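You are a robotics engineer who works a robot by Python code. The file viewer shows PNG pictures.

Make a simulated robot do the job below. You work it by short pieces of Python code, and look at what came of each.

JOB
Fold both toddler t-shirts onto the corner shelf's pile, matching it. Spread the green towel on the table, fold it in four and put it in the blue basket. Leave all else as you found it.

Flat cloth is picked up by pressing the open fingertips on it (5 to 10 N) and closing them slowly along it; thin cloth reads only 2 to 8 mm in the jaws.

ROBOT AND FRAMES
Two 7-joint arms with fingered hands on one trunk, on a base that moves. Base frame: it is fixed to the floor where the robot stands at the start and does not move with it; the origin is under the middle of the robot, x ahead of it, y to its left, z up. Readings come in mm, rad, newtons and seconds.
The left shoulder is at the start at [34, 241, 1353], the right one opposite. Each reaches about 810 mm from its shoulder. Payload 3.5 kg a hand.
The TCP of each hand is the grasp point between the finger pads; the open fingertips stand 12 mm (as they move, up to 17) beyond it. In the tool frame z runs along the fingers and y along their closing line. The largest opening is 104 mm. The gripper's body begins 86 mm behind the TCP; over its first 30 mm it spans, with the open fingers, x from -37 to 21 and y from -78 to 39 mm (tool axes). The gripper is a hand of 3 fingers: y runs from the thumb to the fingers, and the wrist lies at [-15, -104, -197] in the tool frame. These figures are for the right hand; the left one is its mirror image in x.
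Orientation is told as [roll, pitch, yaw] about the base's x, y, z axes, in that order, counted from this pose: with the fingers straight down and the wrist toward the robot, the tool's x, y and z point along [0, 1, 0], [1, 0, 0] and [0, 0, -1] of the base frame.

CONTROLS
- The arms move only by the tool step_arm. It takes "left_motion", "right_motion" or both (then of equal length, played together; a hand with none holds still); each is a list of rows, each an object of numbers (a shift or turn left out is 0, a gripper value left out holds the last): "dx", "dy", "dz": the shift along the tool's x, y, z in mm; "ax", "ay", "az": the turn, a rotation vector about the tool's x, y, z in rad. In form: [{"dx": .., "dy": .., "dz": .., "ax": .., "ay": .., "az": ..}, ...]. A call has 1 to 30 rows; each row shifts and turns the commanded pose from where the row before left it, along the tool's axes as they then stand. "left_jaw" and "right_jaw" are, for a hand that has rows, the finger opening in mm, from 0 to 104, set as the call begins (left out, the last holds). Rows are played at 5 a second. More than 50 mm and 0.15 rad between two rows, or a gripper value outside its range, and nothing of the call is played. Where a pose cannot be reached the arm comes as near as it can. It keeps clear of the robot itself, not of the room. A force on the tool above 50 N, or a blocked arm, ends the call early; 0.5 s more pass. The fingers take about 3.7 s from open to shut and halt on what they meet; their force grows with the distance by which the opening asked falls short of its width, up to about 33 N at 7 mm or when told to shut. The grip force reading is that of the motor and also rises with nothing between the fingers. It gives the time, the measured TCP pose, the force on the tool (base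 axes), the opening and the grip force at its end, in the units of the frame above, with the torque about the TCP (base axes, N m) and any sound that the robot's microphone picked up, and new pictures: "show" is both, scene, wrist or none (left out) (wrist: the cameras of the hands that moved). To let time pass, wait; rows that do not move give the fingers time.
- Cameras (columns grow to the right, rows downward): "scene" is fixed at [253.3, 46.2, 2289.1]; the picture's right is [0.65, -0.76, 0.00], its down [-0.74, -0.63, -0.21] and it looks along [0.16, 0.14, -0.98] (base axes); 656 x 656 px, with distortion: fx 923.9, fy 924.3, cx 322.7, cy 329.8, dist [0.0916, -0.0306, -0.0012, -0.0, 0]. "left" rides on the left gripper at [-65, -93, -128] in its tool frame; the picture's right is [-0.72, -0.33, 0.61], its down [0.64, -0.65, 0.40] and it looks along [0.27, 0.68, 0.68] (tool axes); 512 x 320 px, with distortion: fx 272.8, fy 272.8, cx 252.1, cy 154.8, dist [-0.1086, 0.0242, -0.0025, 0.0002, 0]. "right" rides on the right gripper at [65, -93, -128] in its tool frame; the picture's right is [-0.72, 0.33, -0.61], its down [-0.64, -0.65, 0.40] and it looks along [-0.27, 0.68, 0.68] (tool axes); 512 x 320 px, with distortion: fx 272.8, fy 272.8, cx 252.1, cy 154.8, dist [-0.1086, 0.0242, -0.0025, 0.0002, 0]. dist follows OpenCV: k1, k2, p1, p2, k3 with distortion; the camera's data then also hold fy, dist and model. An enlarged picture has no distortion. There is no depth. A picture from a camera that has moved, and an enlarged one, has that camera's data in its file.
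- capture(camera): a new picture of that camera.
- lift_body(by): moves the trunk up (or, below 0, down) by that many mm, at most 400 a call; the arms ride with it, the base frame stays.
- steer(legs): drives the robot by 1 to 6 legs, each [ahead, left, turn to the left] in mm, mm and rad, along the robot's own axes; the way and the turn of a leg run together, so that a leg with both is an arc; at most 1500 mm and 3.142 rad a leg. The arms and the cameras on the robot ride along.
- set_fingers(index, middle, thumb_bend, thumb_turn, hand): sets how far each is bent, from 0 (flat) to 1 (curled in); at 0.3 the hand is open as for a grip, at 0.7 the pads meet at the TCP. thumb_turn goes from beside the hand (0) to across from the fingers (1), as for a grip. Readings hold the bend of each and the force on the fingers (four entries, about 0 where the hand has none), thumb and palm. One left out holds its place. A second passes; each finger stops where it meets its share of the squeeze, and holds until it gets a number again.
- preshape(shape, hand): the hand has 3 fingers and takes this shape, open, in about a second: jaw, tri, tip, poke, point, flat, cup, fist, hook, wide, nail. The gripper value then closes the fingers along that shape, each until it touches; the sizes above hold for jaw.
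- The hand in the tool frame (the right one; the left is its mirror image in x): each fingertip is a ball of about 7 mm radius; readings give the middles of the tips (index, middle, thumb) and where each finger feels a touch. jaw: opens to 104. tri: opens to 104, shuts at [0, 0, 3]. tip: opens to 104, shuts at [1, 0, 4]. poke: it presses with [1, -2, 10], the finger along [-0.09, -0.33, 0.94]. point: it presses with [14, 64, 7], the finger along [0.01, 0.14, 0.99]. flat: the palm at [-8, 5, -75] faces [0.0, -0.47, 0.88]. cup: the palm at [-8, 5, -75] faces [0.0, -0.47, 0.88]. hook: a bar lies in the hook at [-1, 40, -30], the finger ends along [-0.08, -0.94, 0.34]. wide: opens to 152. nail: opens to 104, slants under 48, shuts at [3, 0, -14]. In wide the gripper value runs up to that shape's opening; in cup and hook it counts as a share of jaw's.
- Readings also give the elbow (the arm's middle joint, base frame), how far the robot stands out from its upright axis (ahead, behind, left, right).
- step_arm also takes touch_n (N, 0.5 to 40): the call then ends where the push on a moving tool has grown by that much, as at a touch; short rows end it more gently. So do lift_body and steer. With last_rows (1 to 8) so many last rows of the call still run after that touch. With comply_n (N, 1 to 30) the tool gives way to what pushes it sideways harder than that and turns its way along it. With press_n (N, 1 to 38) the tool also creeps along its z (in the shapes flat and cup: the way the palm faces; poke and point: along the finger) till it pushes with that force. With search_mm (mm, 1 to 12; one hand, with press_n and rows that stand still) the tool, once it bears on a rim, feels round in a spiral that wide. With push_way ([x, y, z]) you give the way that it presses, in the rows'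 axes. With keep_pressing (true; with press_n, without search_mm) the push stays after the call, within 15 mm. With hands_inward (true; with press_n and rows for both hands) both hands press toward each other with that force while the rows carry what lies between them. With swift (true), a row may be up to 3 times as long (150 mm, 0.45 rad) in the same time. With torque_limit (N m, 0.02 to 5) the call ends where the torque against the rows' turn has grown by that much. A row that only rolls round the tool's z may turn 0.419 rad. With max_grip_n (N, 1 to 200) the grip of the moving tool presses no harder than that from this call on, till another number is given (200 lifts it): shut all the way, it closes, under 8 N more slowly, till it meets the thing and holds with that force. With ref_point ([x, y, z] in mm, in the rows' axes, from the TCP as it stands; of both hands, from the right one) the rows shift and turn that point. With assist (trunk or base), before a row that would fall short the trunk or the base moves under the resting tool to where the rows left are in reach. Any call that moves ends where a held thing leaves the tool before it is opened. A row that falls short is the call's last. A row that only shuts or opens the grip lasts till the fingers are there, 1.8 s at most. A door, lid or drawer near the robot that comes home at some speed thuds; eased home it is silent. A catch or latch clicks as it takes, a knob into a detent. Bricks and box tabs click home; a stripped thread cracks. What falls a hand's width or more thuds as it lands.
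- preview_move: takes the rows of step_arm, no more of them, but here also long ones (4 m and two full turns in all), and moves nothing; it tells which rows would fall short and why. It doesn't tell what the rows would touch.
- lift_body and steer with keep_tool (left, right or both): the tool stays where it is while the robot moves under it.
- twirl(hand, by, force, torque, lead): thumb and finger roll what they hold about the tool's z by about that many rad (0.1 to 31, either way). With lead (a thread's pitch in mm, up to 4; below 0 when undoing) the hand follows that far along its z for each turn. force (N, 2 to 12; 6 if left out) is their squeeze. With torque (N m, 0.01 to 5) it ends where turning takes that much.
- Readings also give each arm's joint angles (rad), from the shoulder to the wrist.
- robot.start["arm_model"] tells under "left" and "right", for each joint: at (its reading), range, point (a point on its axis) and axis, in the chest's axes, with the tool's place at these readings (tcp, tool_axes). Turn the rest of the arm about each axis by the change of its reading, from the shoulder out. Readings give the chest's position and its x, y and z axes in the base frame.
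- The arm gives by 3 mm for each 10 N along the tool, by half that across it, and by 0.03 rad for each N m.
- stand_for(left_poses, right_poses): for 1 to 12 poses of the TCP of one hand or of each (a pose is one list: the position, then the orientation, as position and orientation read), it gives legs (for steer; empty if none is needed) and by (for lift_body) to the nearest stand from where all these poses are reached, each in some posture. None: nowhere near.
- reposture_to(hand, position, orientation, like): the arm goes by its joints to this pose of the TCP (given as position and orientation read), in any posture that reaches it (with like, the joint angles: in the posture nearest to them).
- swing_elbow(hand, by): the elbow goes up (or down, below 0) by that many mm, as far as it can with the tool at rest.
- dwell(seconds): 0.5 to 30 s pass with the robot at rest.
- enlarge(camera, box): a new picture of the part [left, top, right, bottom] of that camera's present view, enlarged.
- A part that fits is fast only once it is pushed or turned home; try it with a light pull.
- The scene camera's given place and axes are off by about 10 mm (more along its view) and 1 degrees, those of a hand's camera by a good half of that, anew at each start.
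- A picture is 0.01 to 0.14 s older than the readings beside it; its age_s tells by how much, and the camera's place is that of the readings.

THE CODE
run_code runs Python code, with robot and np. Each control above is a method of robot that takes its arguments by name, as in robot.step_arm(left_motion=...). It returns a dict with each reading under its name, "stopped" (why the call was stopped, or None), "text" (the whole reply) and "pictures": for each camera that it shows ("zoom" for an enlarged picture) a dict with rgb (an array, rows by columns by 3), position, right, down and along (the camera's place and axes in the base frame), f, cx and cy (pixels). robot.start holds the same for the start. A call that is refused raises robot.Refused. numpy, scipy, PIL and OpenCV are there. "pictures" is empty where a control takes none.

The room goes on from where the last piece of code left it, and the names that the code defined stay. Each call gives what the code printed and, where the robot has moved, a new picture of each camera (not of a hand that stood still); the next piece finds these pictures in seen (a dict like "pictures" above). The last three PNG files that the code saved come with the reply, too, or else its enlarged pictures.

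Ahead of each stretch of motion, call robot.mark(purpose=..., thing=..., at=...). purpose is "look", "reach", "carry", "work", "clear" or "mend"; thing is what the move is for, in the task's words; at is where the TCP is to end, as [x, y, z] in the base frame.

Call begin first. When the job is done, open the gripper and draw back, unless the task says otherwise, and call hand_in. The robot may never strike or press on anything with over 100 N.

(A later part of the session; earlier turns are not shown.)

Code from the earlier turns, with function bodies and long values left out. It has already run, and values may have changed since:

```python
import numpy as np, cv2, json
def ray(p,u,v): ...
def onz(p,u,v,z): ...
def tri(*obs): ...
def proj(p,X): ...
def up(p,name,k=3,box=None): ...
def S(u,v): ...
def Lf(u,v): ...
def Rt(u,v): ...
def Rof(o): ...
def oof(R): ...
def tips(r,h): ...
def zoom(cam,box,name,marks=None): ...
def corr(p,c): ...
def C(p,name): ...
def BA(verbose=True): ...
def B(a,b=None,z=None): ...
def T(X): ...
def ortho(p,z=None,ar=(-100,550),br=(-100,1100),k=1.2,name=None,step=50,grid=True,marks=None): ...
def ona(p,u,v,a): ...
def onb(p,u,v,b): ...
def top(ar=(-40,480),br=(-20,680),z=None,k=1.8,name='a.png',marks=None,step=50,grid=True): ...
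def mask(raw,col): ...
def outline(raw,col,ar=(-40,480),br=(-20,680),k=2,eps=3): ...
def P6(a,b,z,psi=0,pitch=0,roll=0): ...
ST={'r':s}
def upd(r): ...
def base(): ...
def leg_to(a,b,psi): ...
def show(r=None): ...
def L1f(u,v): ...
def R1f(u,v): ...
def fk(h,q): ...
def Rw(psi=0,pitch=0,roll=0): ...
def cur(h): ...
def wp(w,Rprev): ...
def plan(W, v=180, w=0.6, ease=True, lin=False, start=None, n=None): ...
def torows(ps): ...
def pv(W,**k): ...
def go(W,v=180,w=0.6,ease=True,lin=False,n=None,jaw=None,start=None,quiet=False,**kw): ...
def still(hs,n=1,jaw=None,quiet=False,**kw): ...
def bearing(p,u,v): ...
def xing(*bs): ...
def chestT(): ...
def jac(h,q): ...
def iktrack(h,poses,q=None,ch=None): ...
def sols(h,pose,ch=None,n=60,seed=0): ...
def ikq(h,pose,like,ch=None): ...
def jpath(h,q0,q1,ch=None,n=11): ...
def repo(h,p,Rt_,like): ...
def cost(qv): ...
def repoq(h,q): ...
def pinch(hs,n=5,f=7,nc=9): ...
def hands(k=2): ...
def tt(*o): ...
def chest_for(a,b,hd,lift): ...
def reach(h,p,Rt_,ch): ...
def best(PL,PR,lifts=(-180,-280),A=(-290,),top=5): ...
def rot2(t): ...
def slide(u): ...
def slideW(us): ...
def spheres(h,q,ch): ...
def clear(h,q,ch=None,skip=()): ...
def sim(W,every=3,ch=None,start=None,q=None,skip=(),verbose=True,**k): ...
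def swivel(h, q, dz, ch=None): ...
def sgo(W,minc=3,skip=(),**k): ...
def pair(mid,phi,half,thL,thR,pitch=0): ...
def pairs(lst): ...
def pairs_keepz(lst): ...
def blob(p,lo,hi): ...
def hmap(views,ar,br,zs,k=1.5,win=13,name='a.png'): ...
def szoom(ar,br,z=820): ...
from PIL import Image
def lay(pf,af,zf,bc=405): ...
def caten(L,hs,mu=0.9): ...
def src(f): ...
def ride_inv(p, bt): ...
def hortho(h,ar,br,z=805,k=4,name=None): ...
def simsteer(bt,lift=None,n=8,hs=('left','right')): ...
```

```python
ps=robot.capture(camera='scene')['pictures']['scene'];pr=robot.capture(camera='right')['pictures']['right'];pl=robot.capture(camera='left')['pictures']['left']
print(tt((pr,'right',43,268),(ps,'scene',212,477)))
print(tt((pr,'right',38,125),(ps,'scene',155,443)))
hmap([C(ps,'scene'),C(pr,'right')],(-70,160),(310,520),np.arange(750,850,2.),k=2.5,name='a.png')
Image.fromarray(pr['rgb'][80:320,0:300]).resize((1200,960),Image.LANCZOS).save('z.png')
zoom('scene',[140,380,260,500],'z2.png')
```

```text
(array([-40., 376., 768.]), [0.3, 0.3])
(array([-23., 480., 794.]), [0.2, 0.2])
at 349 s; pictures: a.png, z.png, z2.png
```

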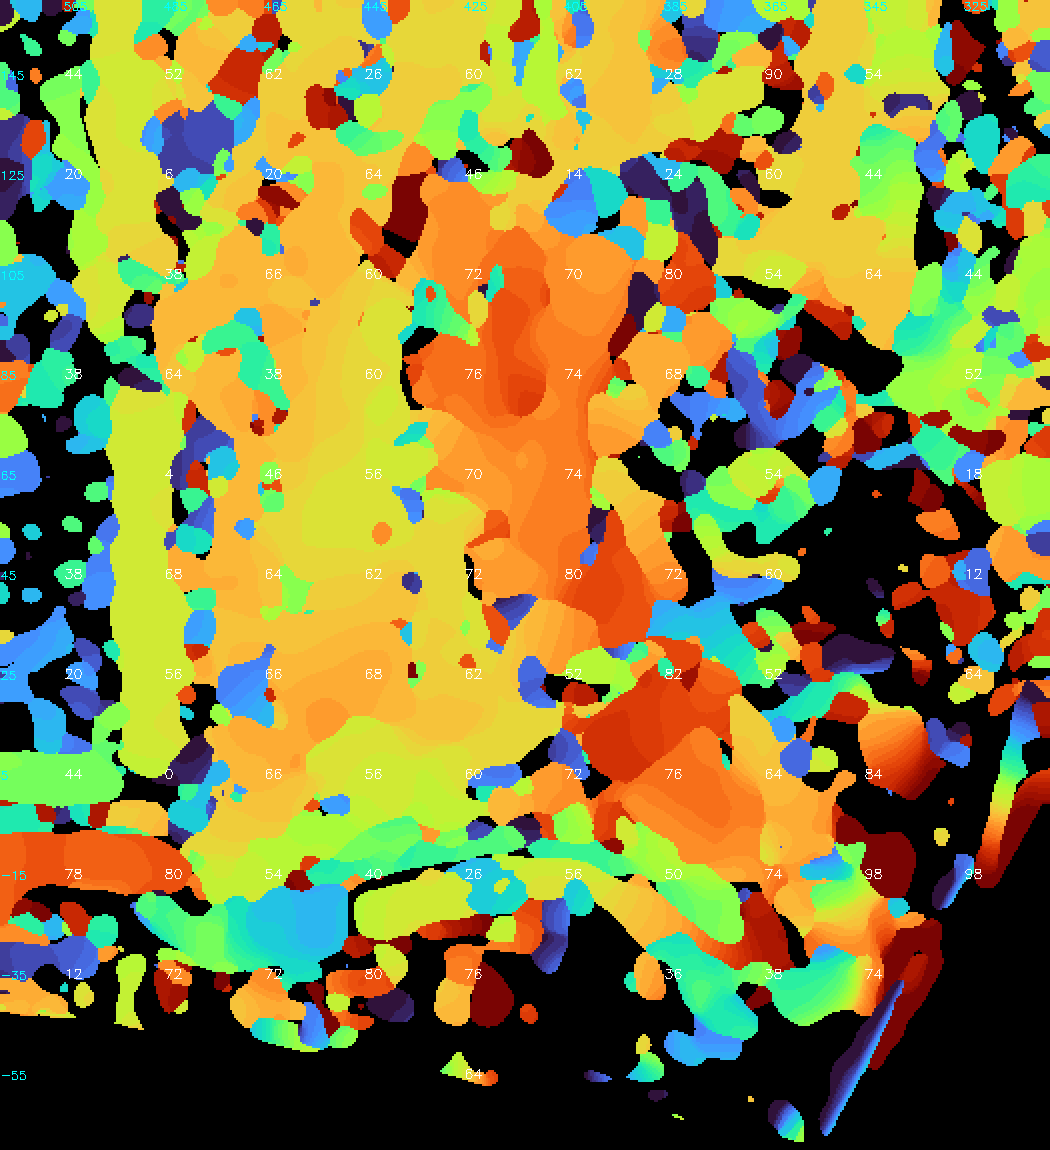

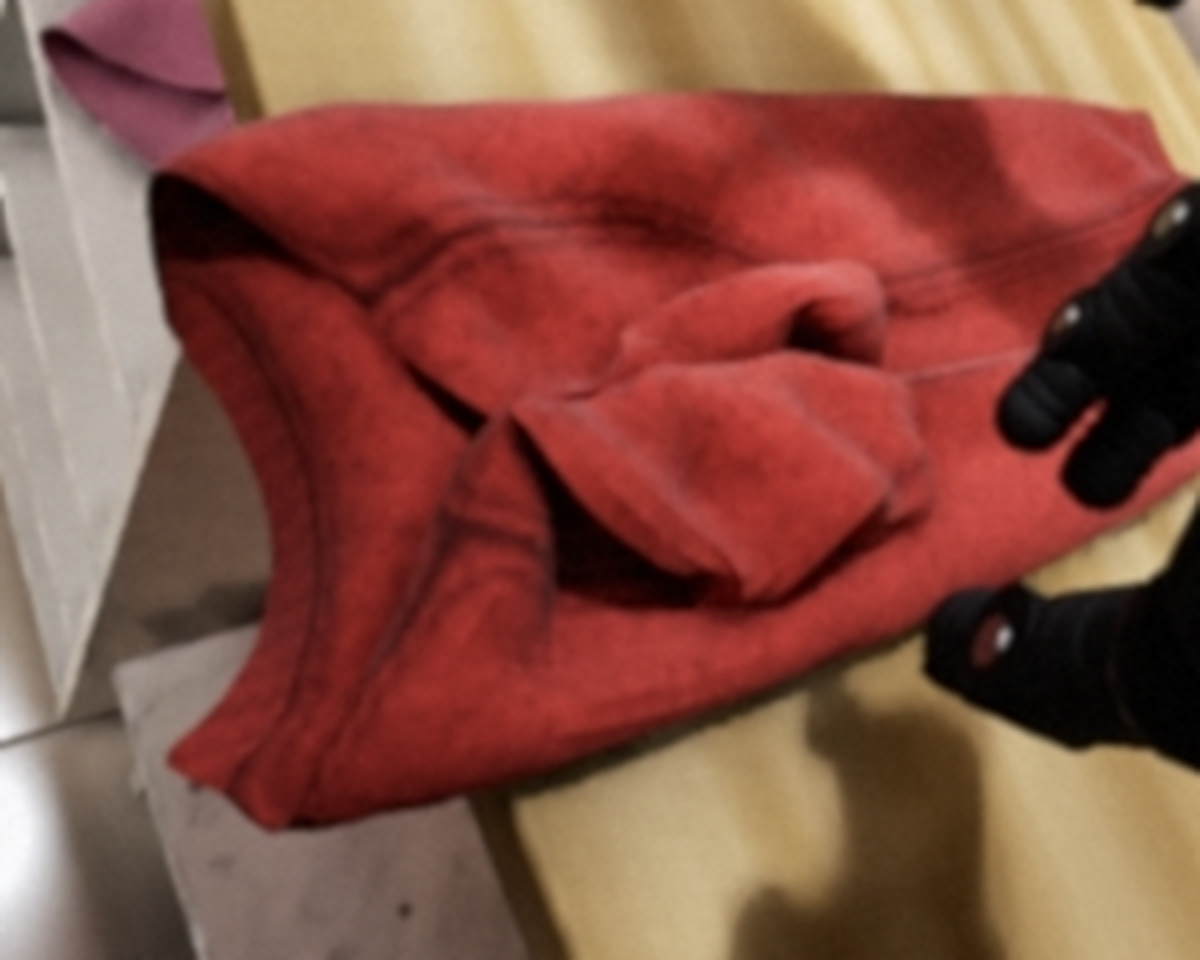

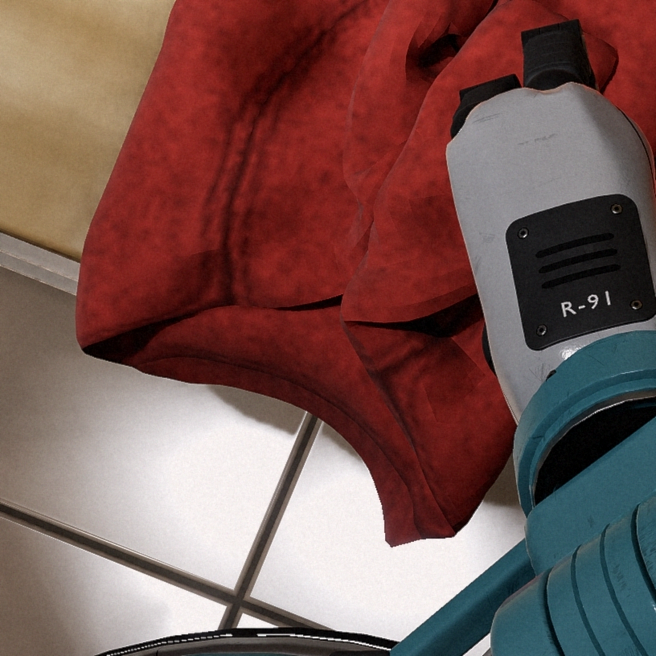

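```python
robot.mark(purpose='reach',thing='red t-shirt (collar end)',at=list(B(-10,417,820)))
upd(robot.steer(legs=[leg_to(-418,417,0)]));show()
bl,br_=472,362
def EG(a,z,p=-1.25,t=0.4,o=0): return (a,bl+o,z,-t,p,0),(a,br_-o,z,t,p,0)
def WW(lst): return {'left':[x[0] for x in lst],'right':[x[1] for x in lst]}
W=WW([EG(-45,870,-0.8,0.45,18),EG(-50,800,-1.2,0.4,12),EG(-18,790,o=4)])
sim(W,every=4); pv(W);
raw=top((-80,400),(200,600),z=810,k=2,name='a.png')
```

```text
t 350.4 stop: None base [-413.682  416.187   -0.005] chest [-363.  417. 1187.]
  left [ 77.8 578.3 911.7] rpy [ 0.    -0.297 -0.609] F [-2.  -0.4 -1. ] gap 25.6 grip 0.0 elb [-229.  883. 1018.] q [ 0.63  0.91 -0.69  2.17  0.72 -0.92  0.38]
  right [-56.4 436.1 895.2] rpy [ 0.003 -0.143  0.842] F [-0.5  0.8 -1.3] gap 24.8 grip 0.0 elb [-187.   88.  941.] q [ 0.67  0.37 -1.03  2.33  0.38 -1.46  0.49]
left min clearance (43, 'thumb', 'basket') row 0 of 12 max err 0 end q [-0.32 -0.27  0.03  1.54 -0.77  0.92  0.47] elb [-446.  578.  911.]
   0 [ 78. 578. 912.] elb [-229.  884. 1018.] q [ 0.63  0.91 -0.69  2.17  0.72 -0.91  0.38] err 0 0.0 (43, 'thumb', 'basket')
   4 [-11. 516. 898.] elb [-328.  850.  951.] q [ 0.1   0.75 -0.66  2.47 -0.1  -0.81  0.67] err 0 0.0 (90, 'thumb', 'basket')
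   8 [-47. 488. 854.] elb [-492.  712.  927.] q [-0.47  0.22 -0.37  2.2  -0.95  0.01  0.9 ] err 0 0.0 (121, 'hand', 'basket')
   12 [-18. 476. 790.] elb [-446.  578.  911.] q [-0.32 -0.27  0.03  1.54 -0.77  0.92  0.47] err 0 0.0 (65, 'fing', 'unit')
right min clearance (71, 'hand', 'table') row 12 of 12 max err 0 end q [ 0.04  0.44 -0.97  1.53 -2.32 -0.94  2.53] elb [-359.   69.  901.]
   0 [-56. 436. 895.] elb [-187.   88.  941.] q [ 0.67  0.37 -1.03  2.33  0.38 -1.46  0.49] err 0 0.0 (166, 'elbow', 'table')
   4 [-47. 367. 887.] elb [-298.   -1.  943.] q [ 0.27  0.7  -0.94  2.49 -0.14 -0.96  0.67] err 0 0.0 (159, 'hand', 'table')
   8 [-46. 344. 856.] elb [-485.  109.  925.] q [-0.44  0.26 -0.41  2.2  -1.34 -0.04  1.32] err 0 0.0 (129, 'hand', 'table')
   12 [-18. 358. 790.] elb [-359.   69.  901.] q [ 0.04  0.44 -0.97  1.53 -2.32 -0.94  2.53] err 0 0.0 (71, 'hand', 'table')
12 rows: every row is in reach
left fingertips at the last pose, as now bent (base frame): [[212.0, 373.0, 808.0], [213.0, 390.0, 808.0], [198.0, 380.0, 769.0]]
right fingertips at the last pose, as now bent (base frame): [[244.0, 280.0, 808.0], [255.0, 267.0, 808.0], [238.0, 266.0, 769.0]]
at 350 s; pictures: scene, right, left, a.png
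```

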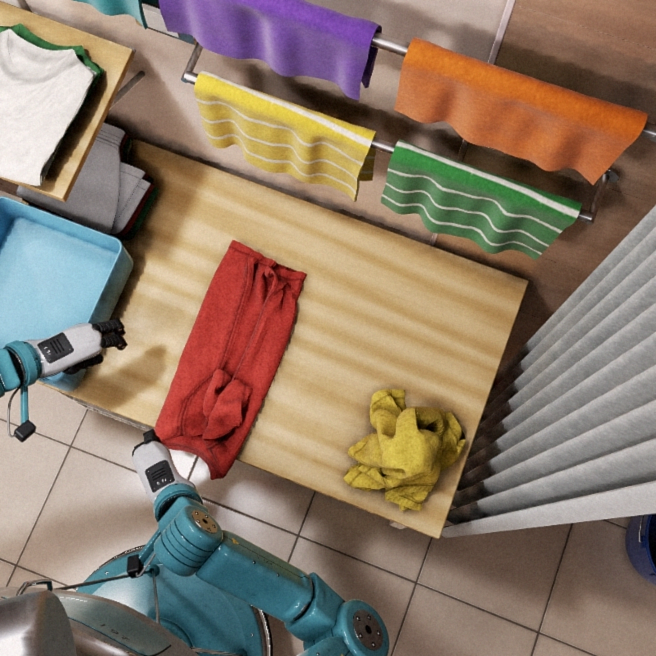

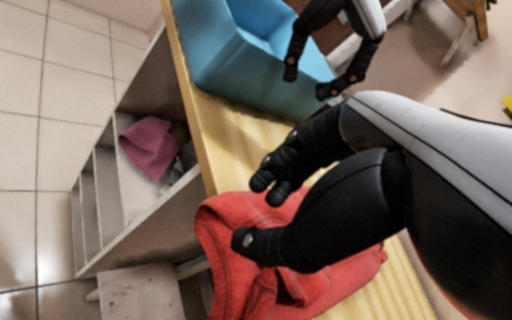

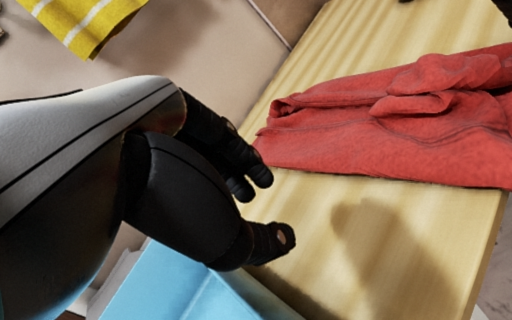

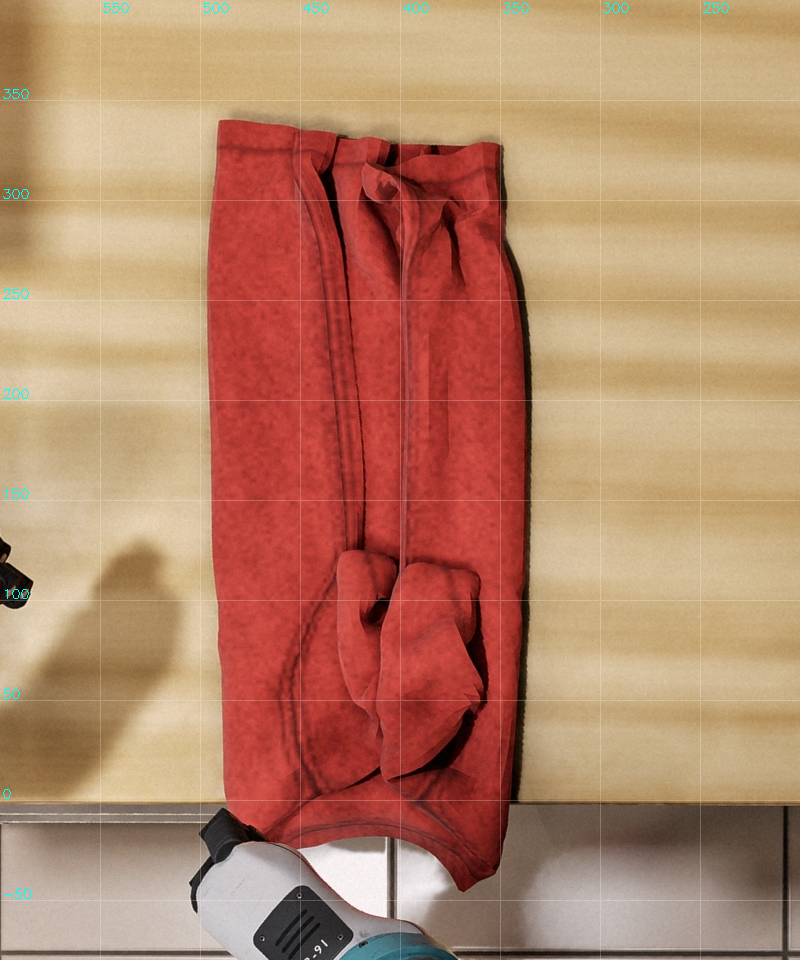

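```python
sgo(W,v=150,left_jaw=104,right_jaw=104)
hands()
print(T(tips(ST['r'],'left')[2]),T(tips(ST['r'],'right')[2]))
```

```text
left min clearance (43, 'thumb', 'basket') row 0 of 12 max err 0 end q [-0.32 -0.27  0.03  1.54 -0.77  0.92  0.47] elb [-446.  578.  911.]
right min clearance (71, 'hand', 'table') row 12 of 12 max err 0 end q [-0.31 -0.3   0.06  1.53 -0.82  0.94  0.5 ] elb [-445.  264.  912.]
t 355.3 stop: None base [-414.093  416.223   -0.005] chest [-364.  417. 1187.]
  left [-19.1 475.9 790. ] rpy [ 0.01  -1.248 -0.413] F [-8.2 -4.4 -2.2] gap 96.5 grip 0.0 elb [-417.  709.  895.] q [-0.19  0.22 -0.55  1.54  0.26  0.77 -0.24]
  right [-18.5 358.2 790.3] rpy [-0.    -1.251  0.4  ] F [-0.6 -0.2  0.6] gap 96.5 grip 0.0 elb [-432.  155.  895.] q [-0.24  0.11 -0.41  1.53 -0.    0.76 -0.06]
[-34.779 483.103 733.035] [-33.911 352.05  733.22 ]
at 356 s; pictures: scene, right, left, h.png
```

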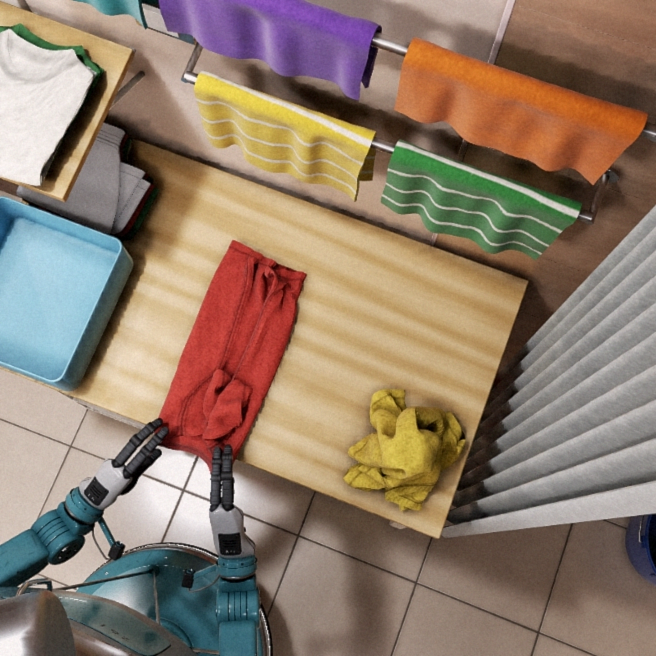

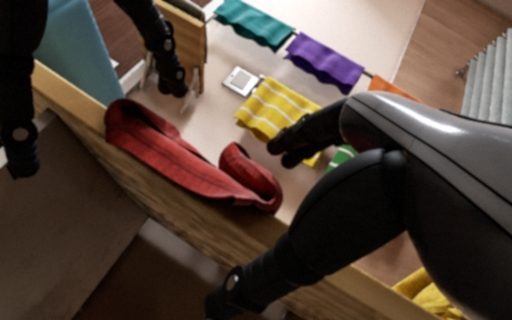

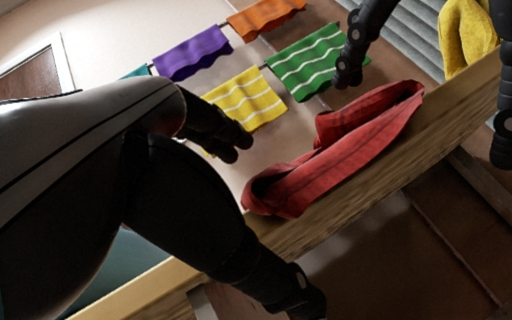

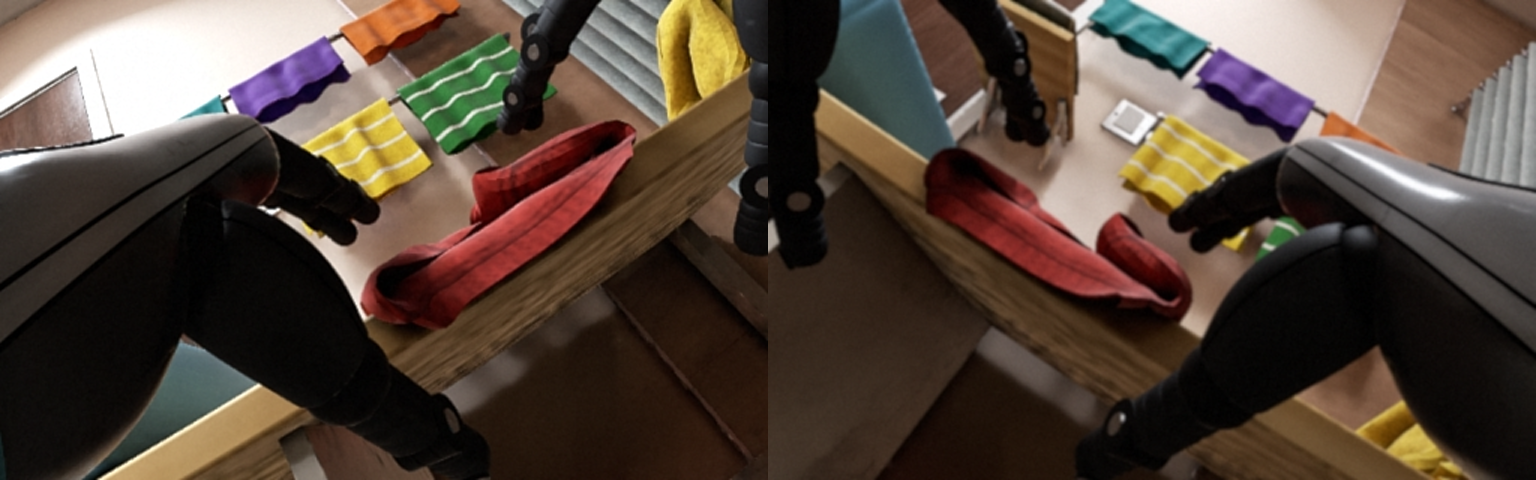

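```python
ps=robot.capture(camera='scene')['pictures']['scene'];pr=robot.capture(camera='right')['pictures']['right'];pl=robot.capture(camera='left')['pictures']['left']
im=Image.new('RGB',(1320,720))
im.paste(Image.fromarray(pl['rgb'][60:240,225:445]).resize((660,540),Image.LANCZOS),(0,0))
im.paste(Image.fromarray(pr['rgb'][70:250,85:305]).resize((660,540),Image.LANCZOS),(660,0)); im.save('z.png')
print('left neck tip',tt((pl,'left',294,218),(pr,'right',106,140)))
print('right neck tip',tt((pl,'left',421,100),(pr,'right',232,205)))
print('left corner',tt((pl,'left',243,205),(pr,'right',105,115)))
print('right corner',tt((pl,'left',423,86),(pr,'right',272,212)))
```

```text
left neck tip (array([-17., 466., 774.]), [0.3, 0.3])
right neck tip (array([-42., 372., 782.]), [4.0, 4.0])
left corner (array([ -9., 487., 795.]), [4.9, 4.9])
right corner (array([-27., 351., 794.]), [3.0, 3.0])
at 358 s; pictures: z.png
```

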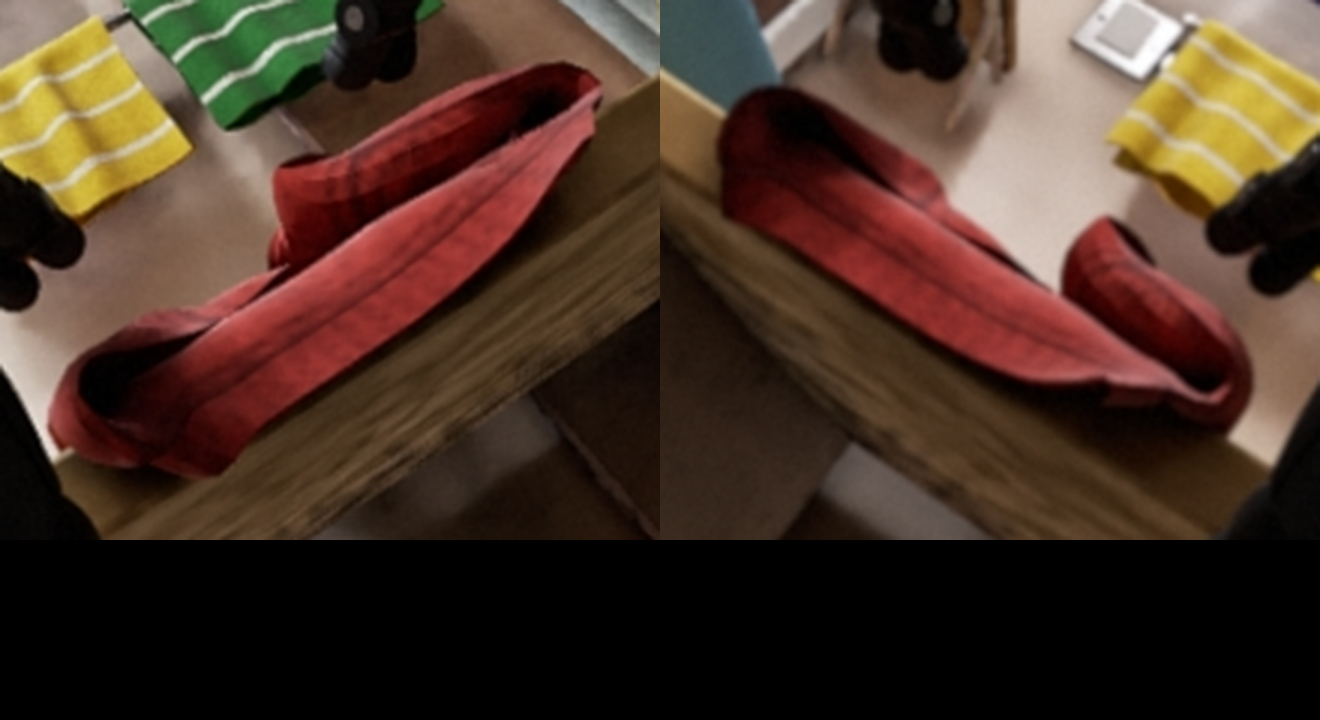

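```python
bl,br_=470,364
sgo(WW([EG(8,805),EG(12,818),EG(4,833)]),v=60,quiet=True)
sgo(WW([EG(-12,819)]),n=17,ease=False,left_jaw=0,right_jaw=0,quiet=True)
still(['left','right'],n=3,jaw=0)
for h in ('left','right'): print(np.round([T(x) for x in tips(ST['r'],h)]), ST['r'][h+'_finger forces'])
hands()
```

```text
left min clearance (40, 'thumb', 'unit') row 4 of 7 max err 0 end q [-0.19  0.21 -0.52  1.7   0.28  0.6  -0.27] elb [-416.  707.  895.]
right min clearance (50, 'hand', 'table') row 4 of 7 max err 0 end q [-0.23  0.11 -0.41  1.7  -0.    0.58 -0.05] elb [-430.  154.  895.]
left min clearance (53, 'thumb', 'unit') row 0 of 17 max err 0 end q [-0.21  0.22 -0.53  1.67  0.26  0.67 -0.27] elb [-423.  708.  897.]
right min clearance (67, 'hand', 'table') row 0 of 17 max err 0 end q [-0.26  0.11 -0.41  1.66 -0.01  0.65 -0.06] elb [-439.  154.  897.]
t 366.8 stop: None base [-414.093  416.223   -0.005] chest [-364.  417. 1187.]
  left [-12.6 469.8 819.1] rpy [-0.009 -1.253 -0.394] F [-9.1 -5.1 -1.9] gap 0.0 grip 32.5 elb [-424.  708.  897.] q [-0.22  0.22 -0.53  1.66  0.26  0.67 -0.26]
  right [-11.6 365.  819.3] rpy [-0.002 -1.25   0.402] F [-0.8 -0.1  1. ] gap 0.0 grip 33.2 elb [-438.  155.  897.] q [-0.26  0.11 -0.41  1.66 -0.    0.64 -0.06]
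[[-11. 462. 820.]
 [ -3. 478. 821.]
 [-13. 470. 810.]] [0.1, 0.0, 0.0, 0.1, 0.0, 0.1]
[[ -8. 373. 822.]
 [ -4. 359. 822.]
 [-12. 365. 808.]] [0.0, 0.0, 0.0, 0.0, 0.0, 0.1]
at 367 s; pictures: scene, right, left, h.png
```

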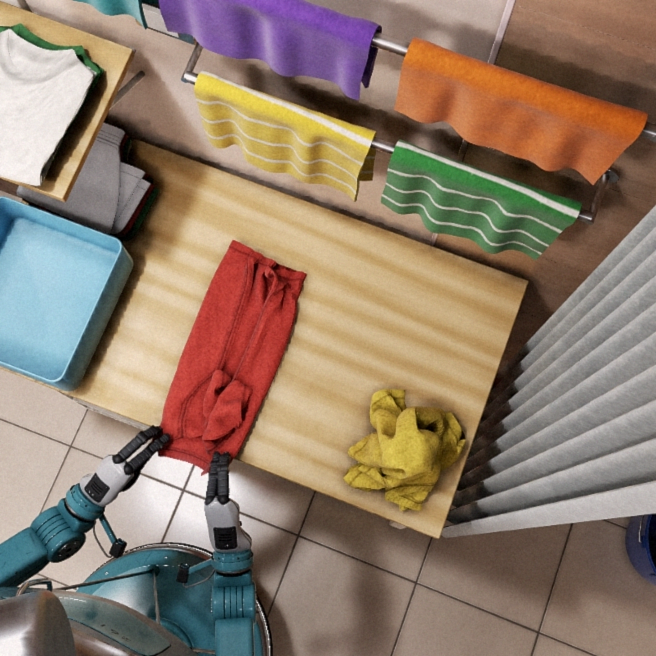

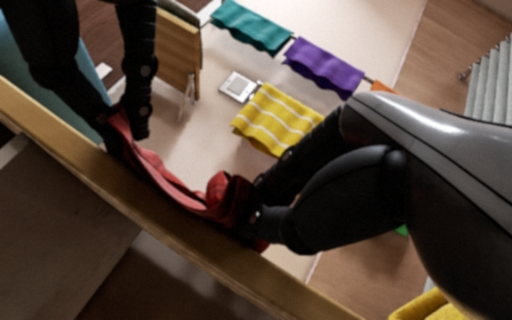

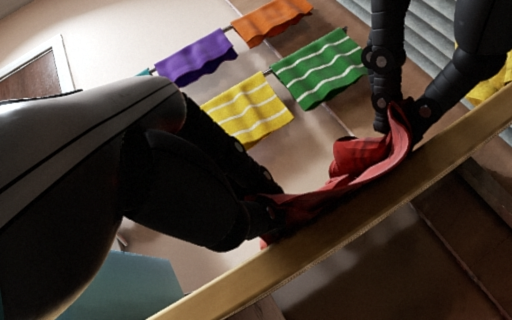

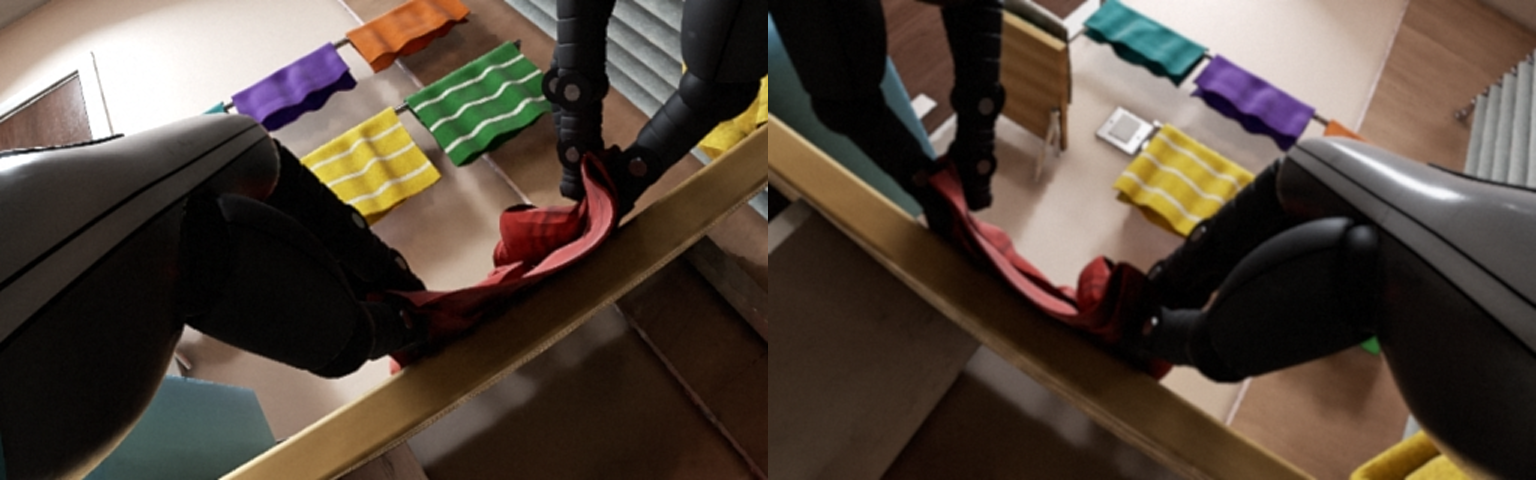

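```python
robot.mark(purpose='work',thing='red t-shirt (fold in half)',at=list(B(302,417,836)))
sgo(WW([EG(5,865,-1.05,0.42),EG(60,938,-0.55,0.48,1)]),v=110,quiet=True)
upd(robot.steer(legs=[leg_to(-312,417,0)]));show()
W=WW([EG(235,922,-0.25,0.5,1),EG(280,875,-0.05,0.52,1)])
sgo(W,v=90)
p=robot.capture(camera='scene')
raw=top((50,400),(250,600),z=815,k=2.4,name='a.png')
hands()
```

```text
left min clearance (64, 'thumb', 'unit') row 0 of 8 max err 0 end q [ 0.11 -0.14 -0.26  2.32  0.16 -1.16 -0.28] elb [-326.  608.  886.]
right min clearance (74, 'hand', 'table') row 0 of 8 max err 0 end q [ 0.19  0.1  -0.4   2.31  0.13 -1.11  0.01] elb [-304.  158.  885.]
t 370.6 stop: None base [-314.277  416.935   -0.001] chest [-263.  418. 1187.]
  left [160.7 474.2 937.3] rpy [ 0.002 -0.548 -0.473] F [-4.2 -0.7 -1. ] gap 0.0 grip 32.9 elb [-214.  648.  882.] q [ 0.15 -0.   -0.33  2.32  0.14 -1.14 -0.12]
  right [161.4 365.5 938.3] rpy [-0.002 -0.553  0.487] F [-0.5  0.8 -0.6] gap 0.0 grip 33.3 elb [-187.  129.  890.] q [ 0.24  0.2  -0.47  2.31  0.12 -1.1   0.14]
left min clearance (7, 'elbow', 'basket') row 8 of 9 max err 0 end q [ 0.74 -0.09 -0.29  1.51  0.22 -1.42 -0.16] elb [-53. 623. 950.]
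right min clearance (84, 'elbow', 'table') row 5 of 9 max err 0 end q [ 0.8   0.07 -0.47  1.51  0.37 -1.36  0.01] elb [-39. 170. 959.]
t 373.0 stop: None base [-313.961  416.931   -0.001] chest [-262.  418. 1187.]
  left [280.6 471.2 874.8] rpy [-0.002 -0.051 -0.523] F [-0.5  0.2  0. ] gap 0.0 grip 33.1 elb [-22. 703. 980.] q [ 0.89  0.21 -0.68  1.51  0.51 -1.28  0.18]
  right [280.3 363.3 874.8] rpy [ 0.002 -0.052  0.524] F [ 1.   1.7 -1.1] gap 0.0 grip 33.2 elb [-23. 131. 981.] q [ 0.89  0.22 -0.69  1.51  0.52 -1.28  0.19]
at 373 s; pictures: scene, right, left, a.png, h.png
```

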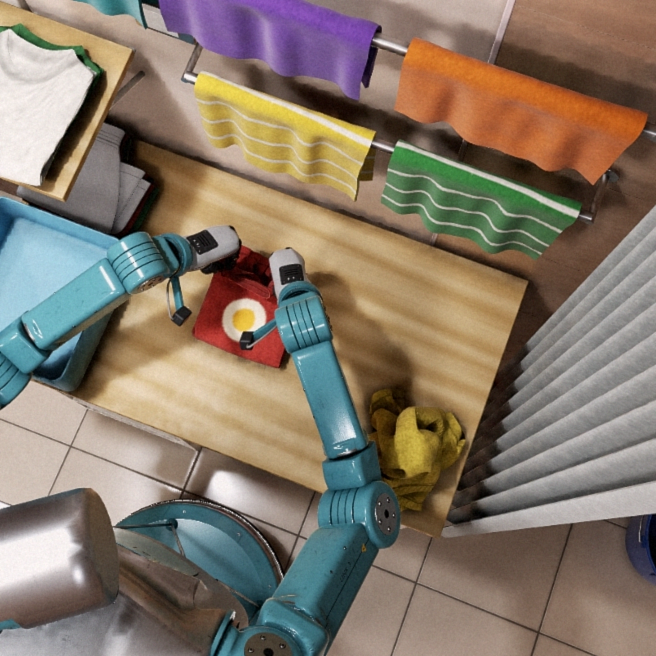

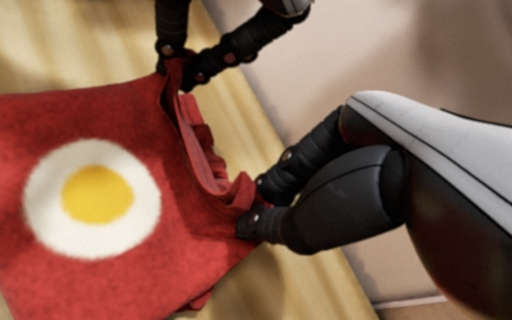

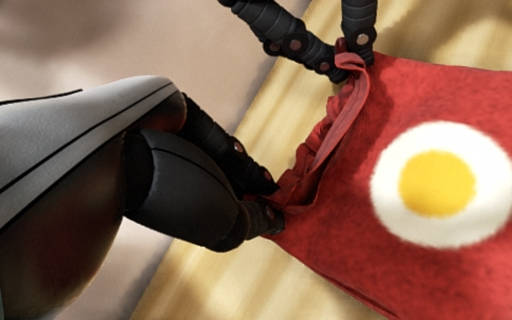

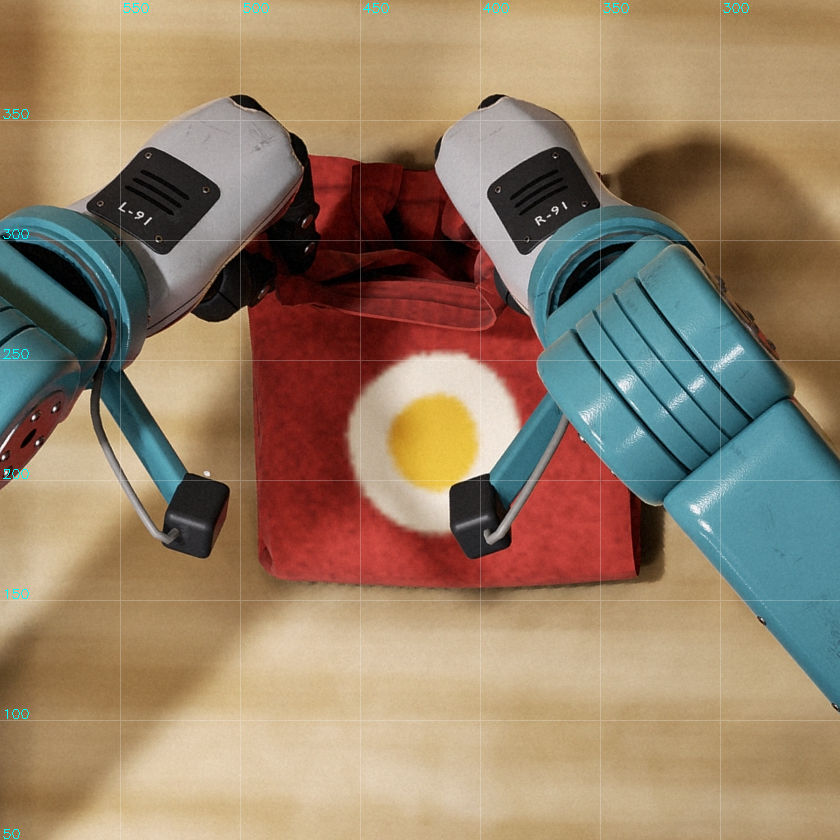

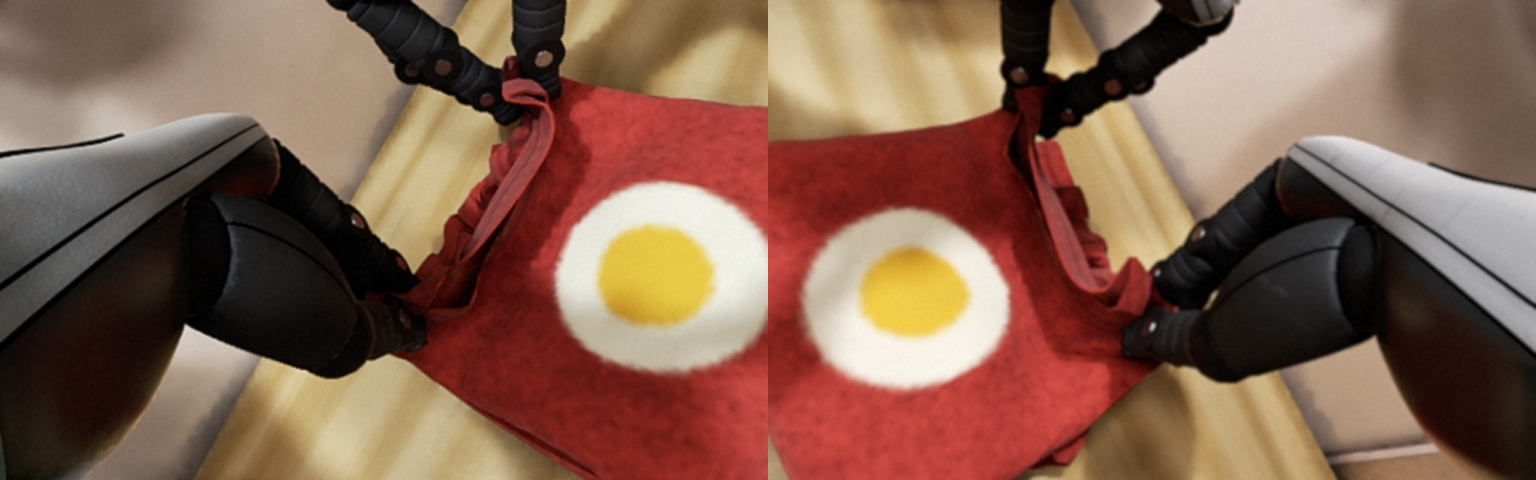

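```python
sgo(WW([EG(292,841,0.08,0.5,2)]),v=50,quiet=True)
robot.mark(purpose='clear',thing='red t-shirt',at=list(B(300,417,900)))
still(['left','right'],n=3,jaw=26,quiet=True)
sgo(WW([EG(312,840,0.05,0.5,-4),EG(338,843,0.0,0.5,-5),EG(335,875,-0.1,0.5,8),EG(270,905,-0.2,0.55,45)]),v=80)
p=robot.capture(camera='scene')
raw=top((50,400),(250,600),z=825,k=2.4,name='a.png')
hands()
```

```text
left min clearance (18, 'elbow', 'basket') row 0 of 5 max err 0 end q [ 0.96  0.13 -0.71  1.27  0.52 -1.28  0.15] elb [ -8. 680. 994.]
right min clearance (90, 'wrist', 'towelY') row 5 of 5 max err 0 end q [ 0.96  0.14 -0.72  1.27  0.53 -1.28  0.15] elb [ -7. 154. 995.]
left min clearance (15, 'wrist', 'shelf') row 10 of 12 max err 0 end q [ 0.78  0.38 -0.59  1.75  0.58 -1.21  0.14] elb [-51. 753. 969.]
right min clearance (61, 'wrist', 'towelY') row 4 of 12 max err 0 end q [ 0.79  0.38 -0.59  1.75  0.59 -1.21  0.15] elb [-52.  80. 970.]
t 379.3 stop: None base [-313.866  416.898   -0.001] chest [-262.  418. 1187.]
  left [269.6 515.1 905. ] rpy [ 0.002 -0.204 -0.549] F [-1.5  0.5 -0.4] gap 25.9 grip 0.0 elb [-53. 753. 967.] q [ 0.78  0.37 -0.58  1.75  0.58 -1.21  0.14]
  right [269.6 318.8 904.9] rpy [ 0.004 -0.199  0.543] F [ 0.8  0.6 -1.6] gap 25.3 grip 0.2 elb [-52.  82. 969.] q [ 0.78  0.37 -0.58  1.75  0.58 -1.22  0.15]
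at 379 s; pictures: scene, right, left, a.png, h.png
```

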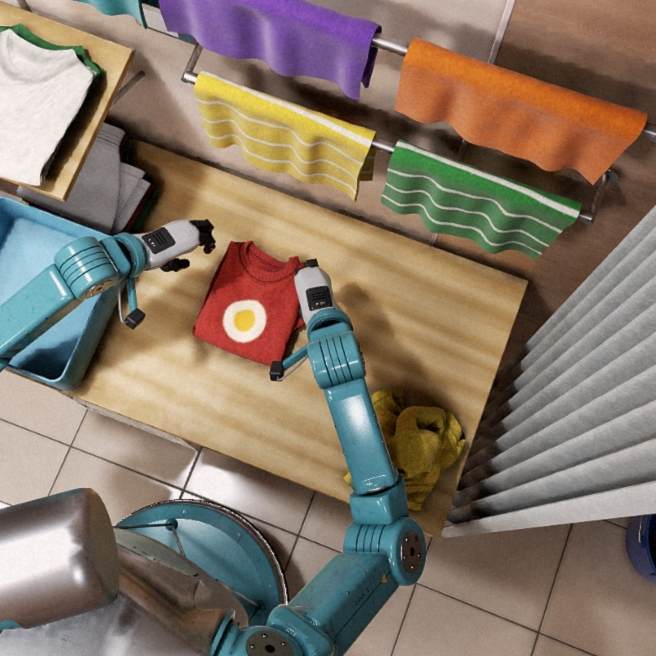

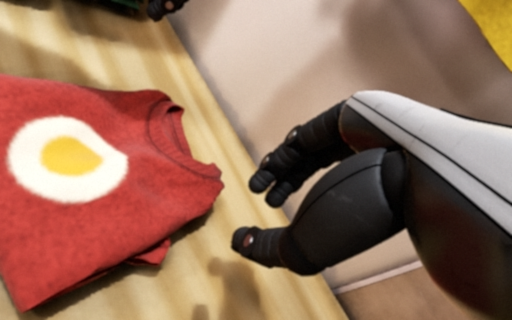

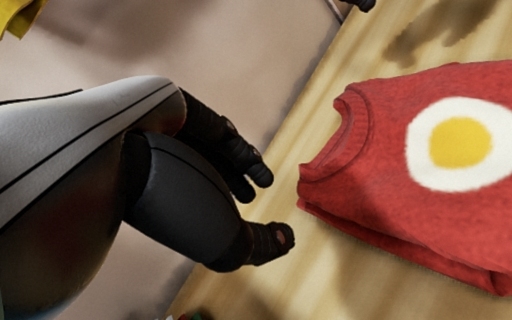

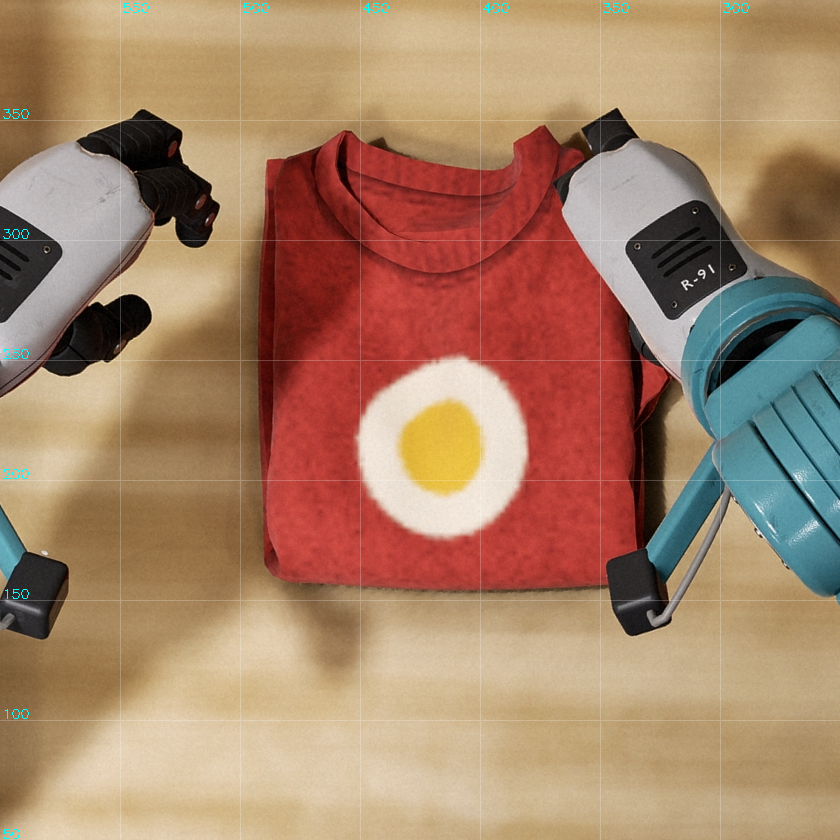

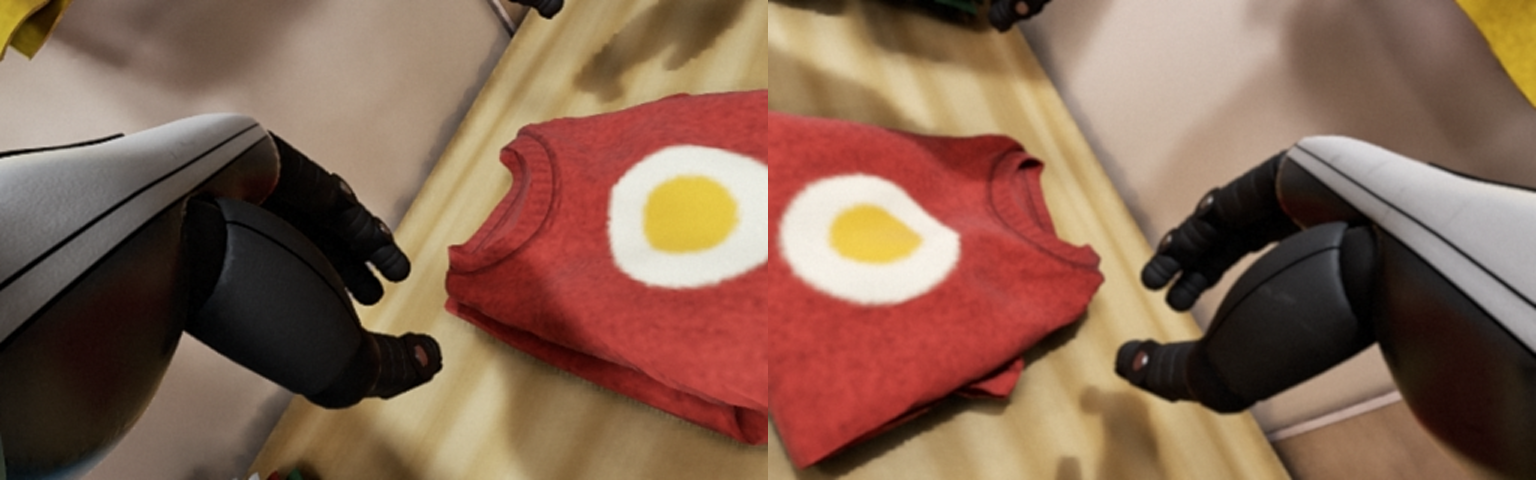

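```python
ps=robot.capture(camera='scene')['pictures']['scene'];pr=robot.capture(camera='right')['pictures']['right'];pl=robot.capture(camera='left')['pictures']['left']
hmap([C(ps,'scene'),C(pr,'right'),C(pl,'left')],(130,360),(300,520),np.arange(800,880,2.),k=2,name='a.png')
Image.fromarray(pr['rgb'][60:320,0:260]).resize((1040,1040),Image.LANCZOS).save('z.png')
print('yolk',tt((pl,'left',461,142),(pr,'right',71,156),(ps,'scene',243,320)))
```

```text
yolk (array([212., 415., 834.]), [0.6, 1.3, 1.7])
at 379 s; pictures: a.png, z.png
```

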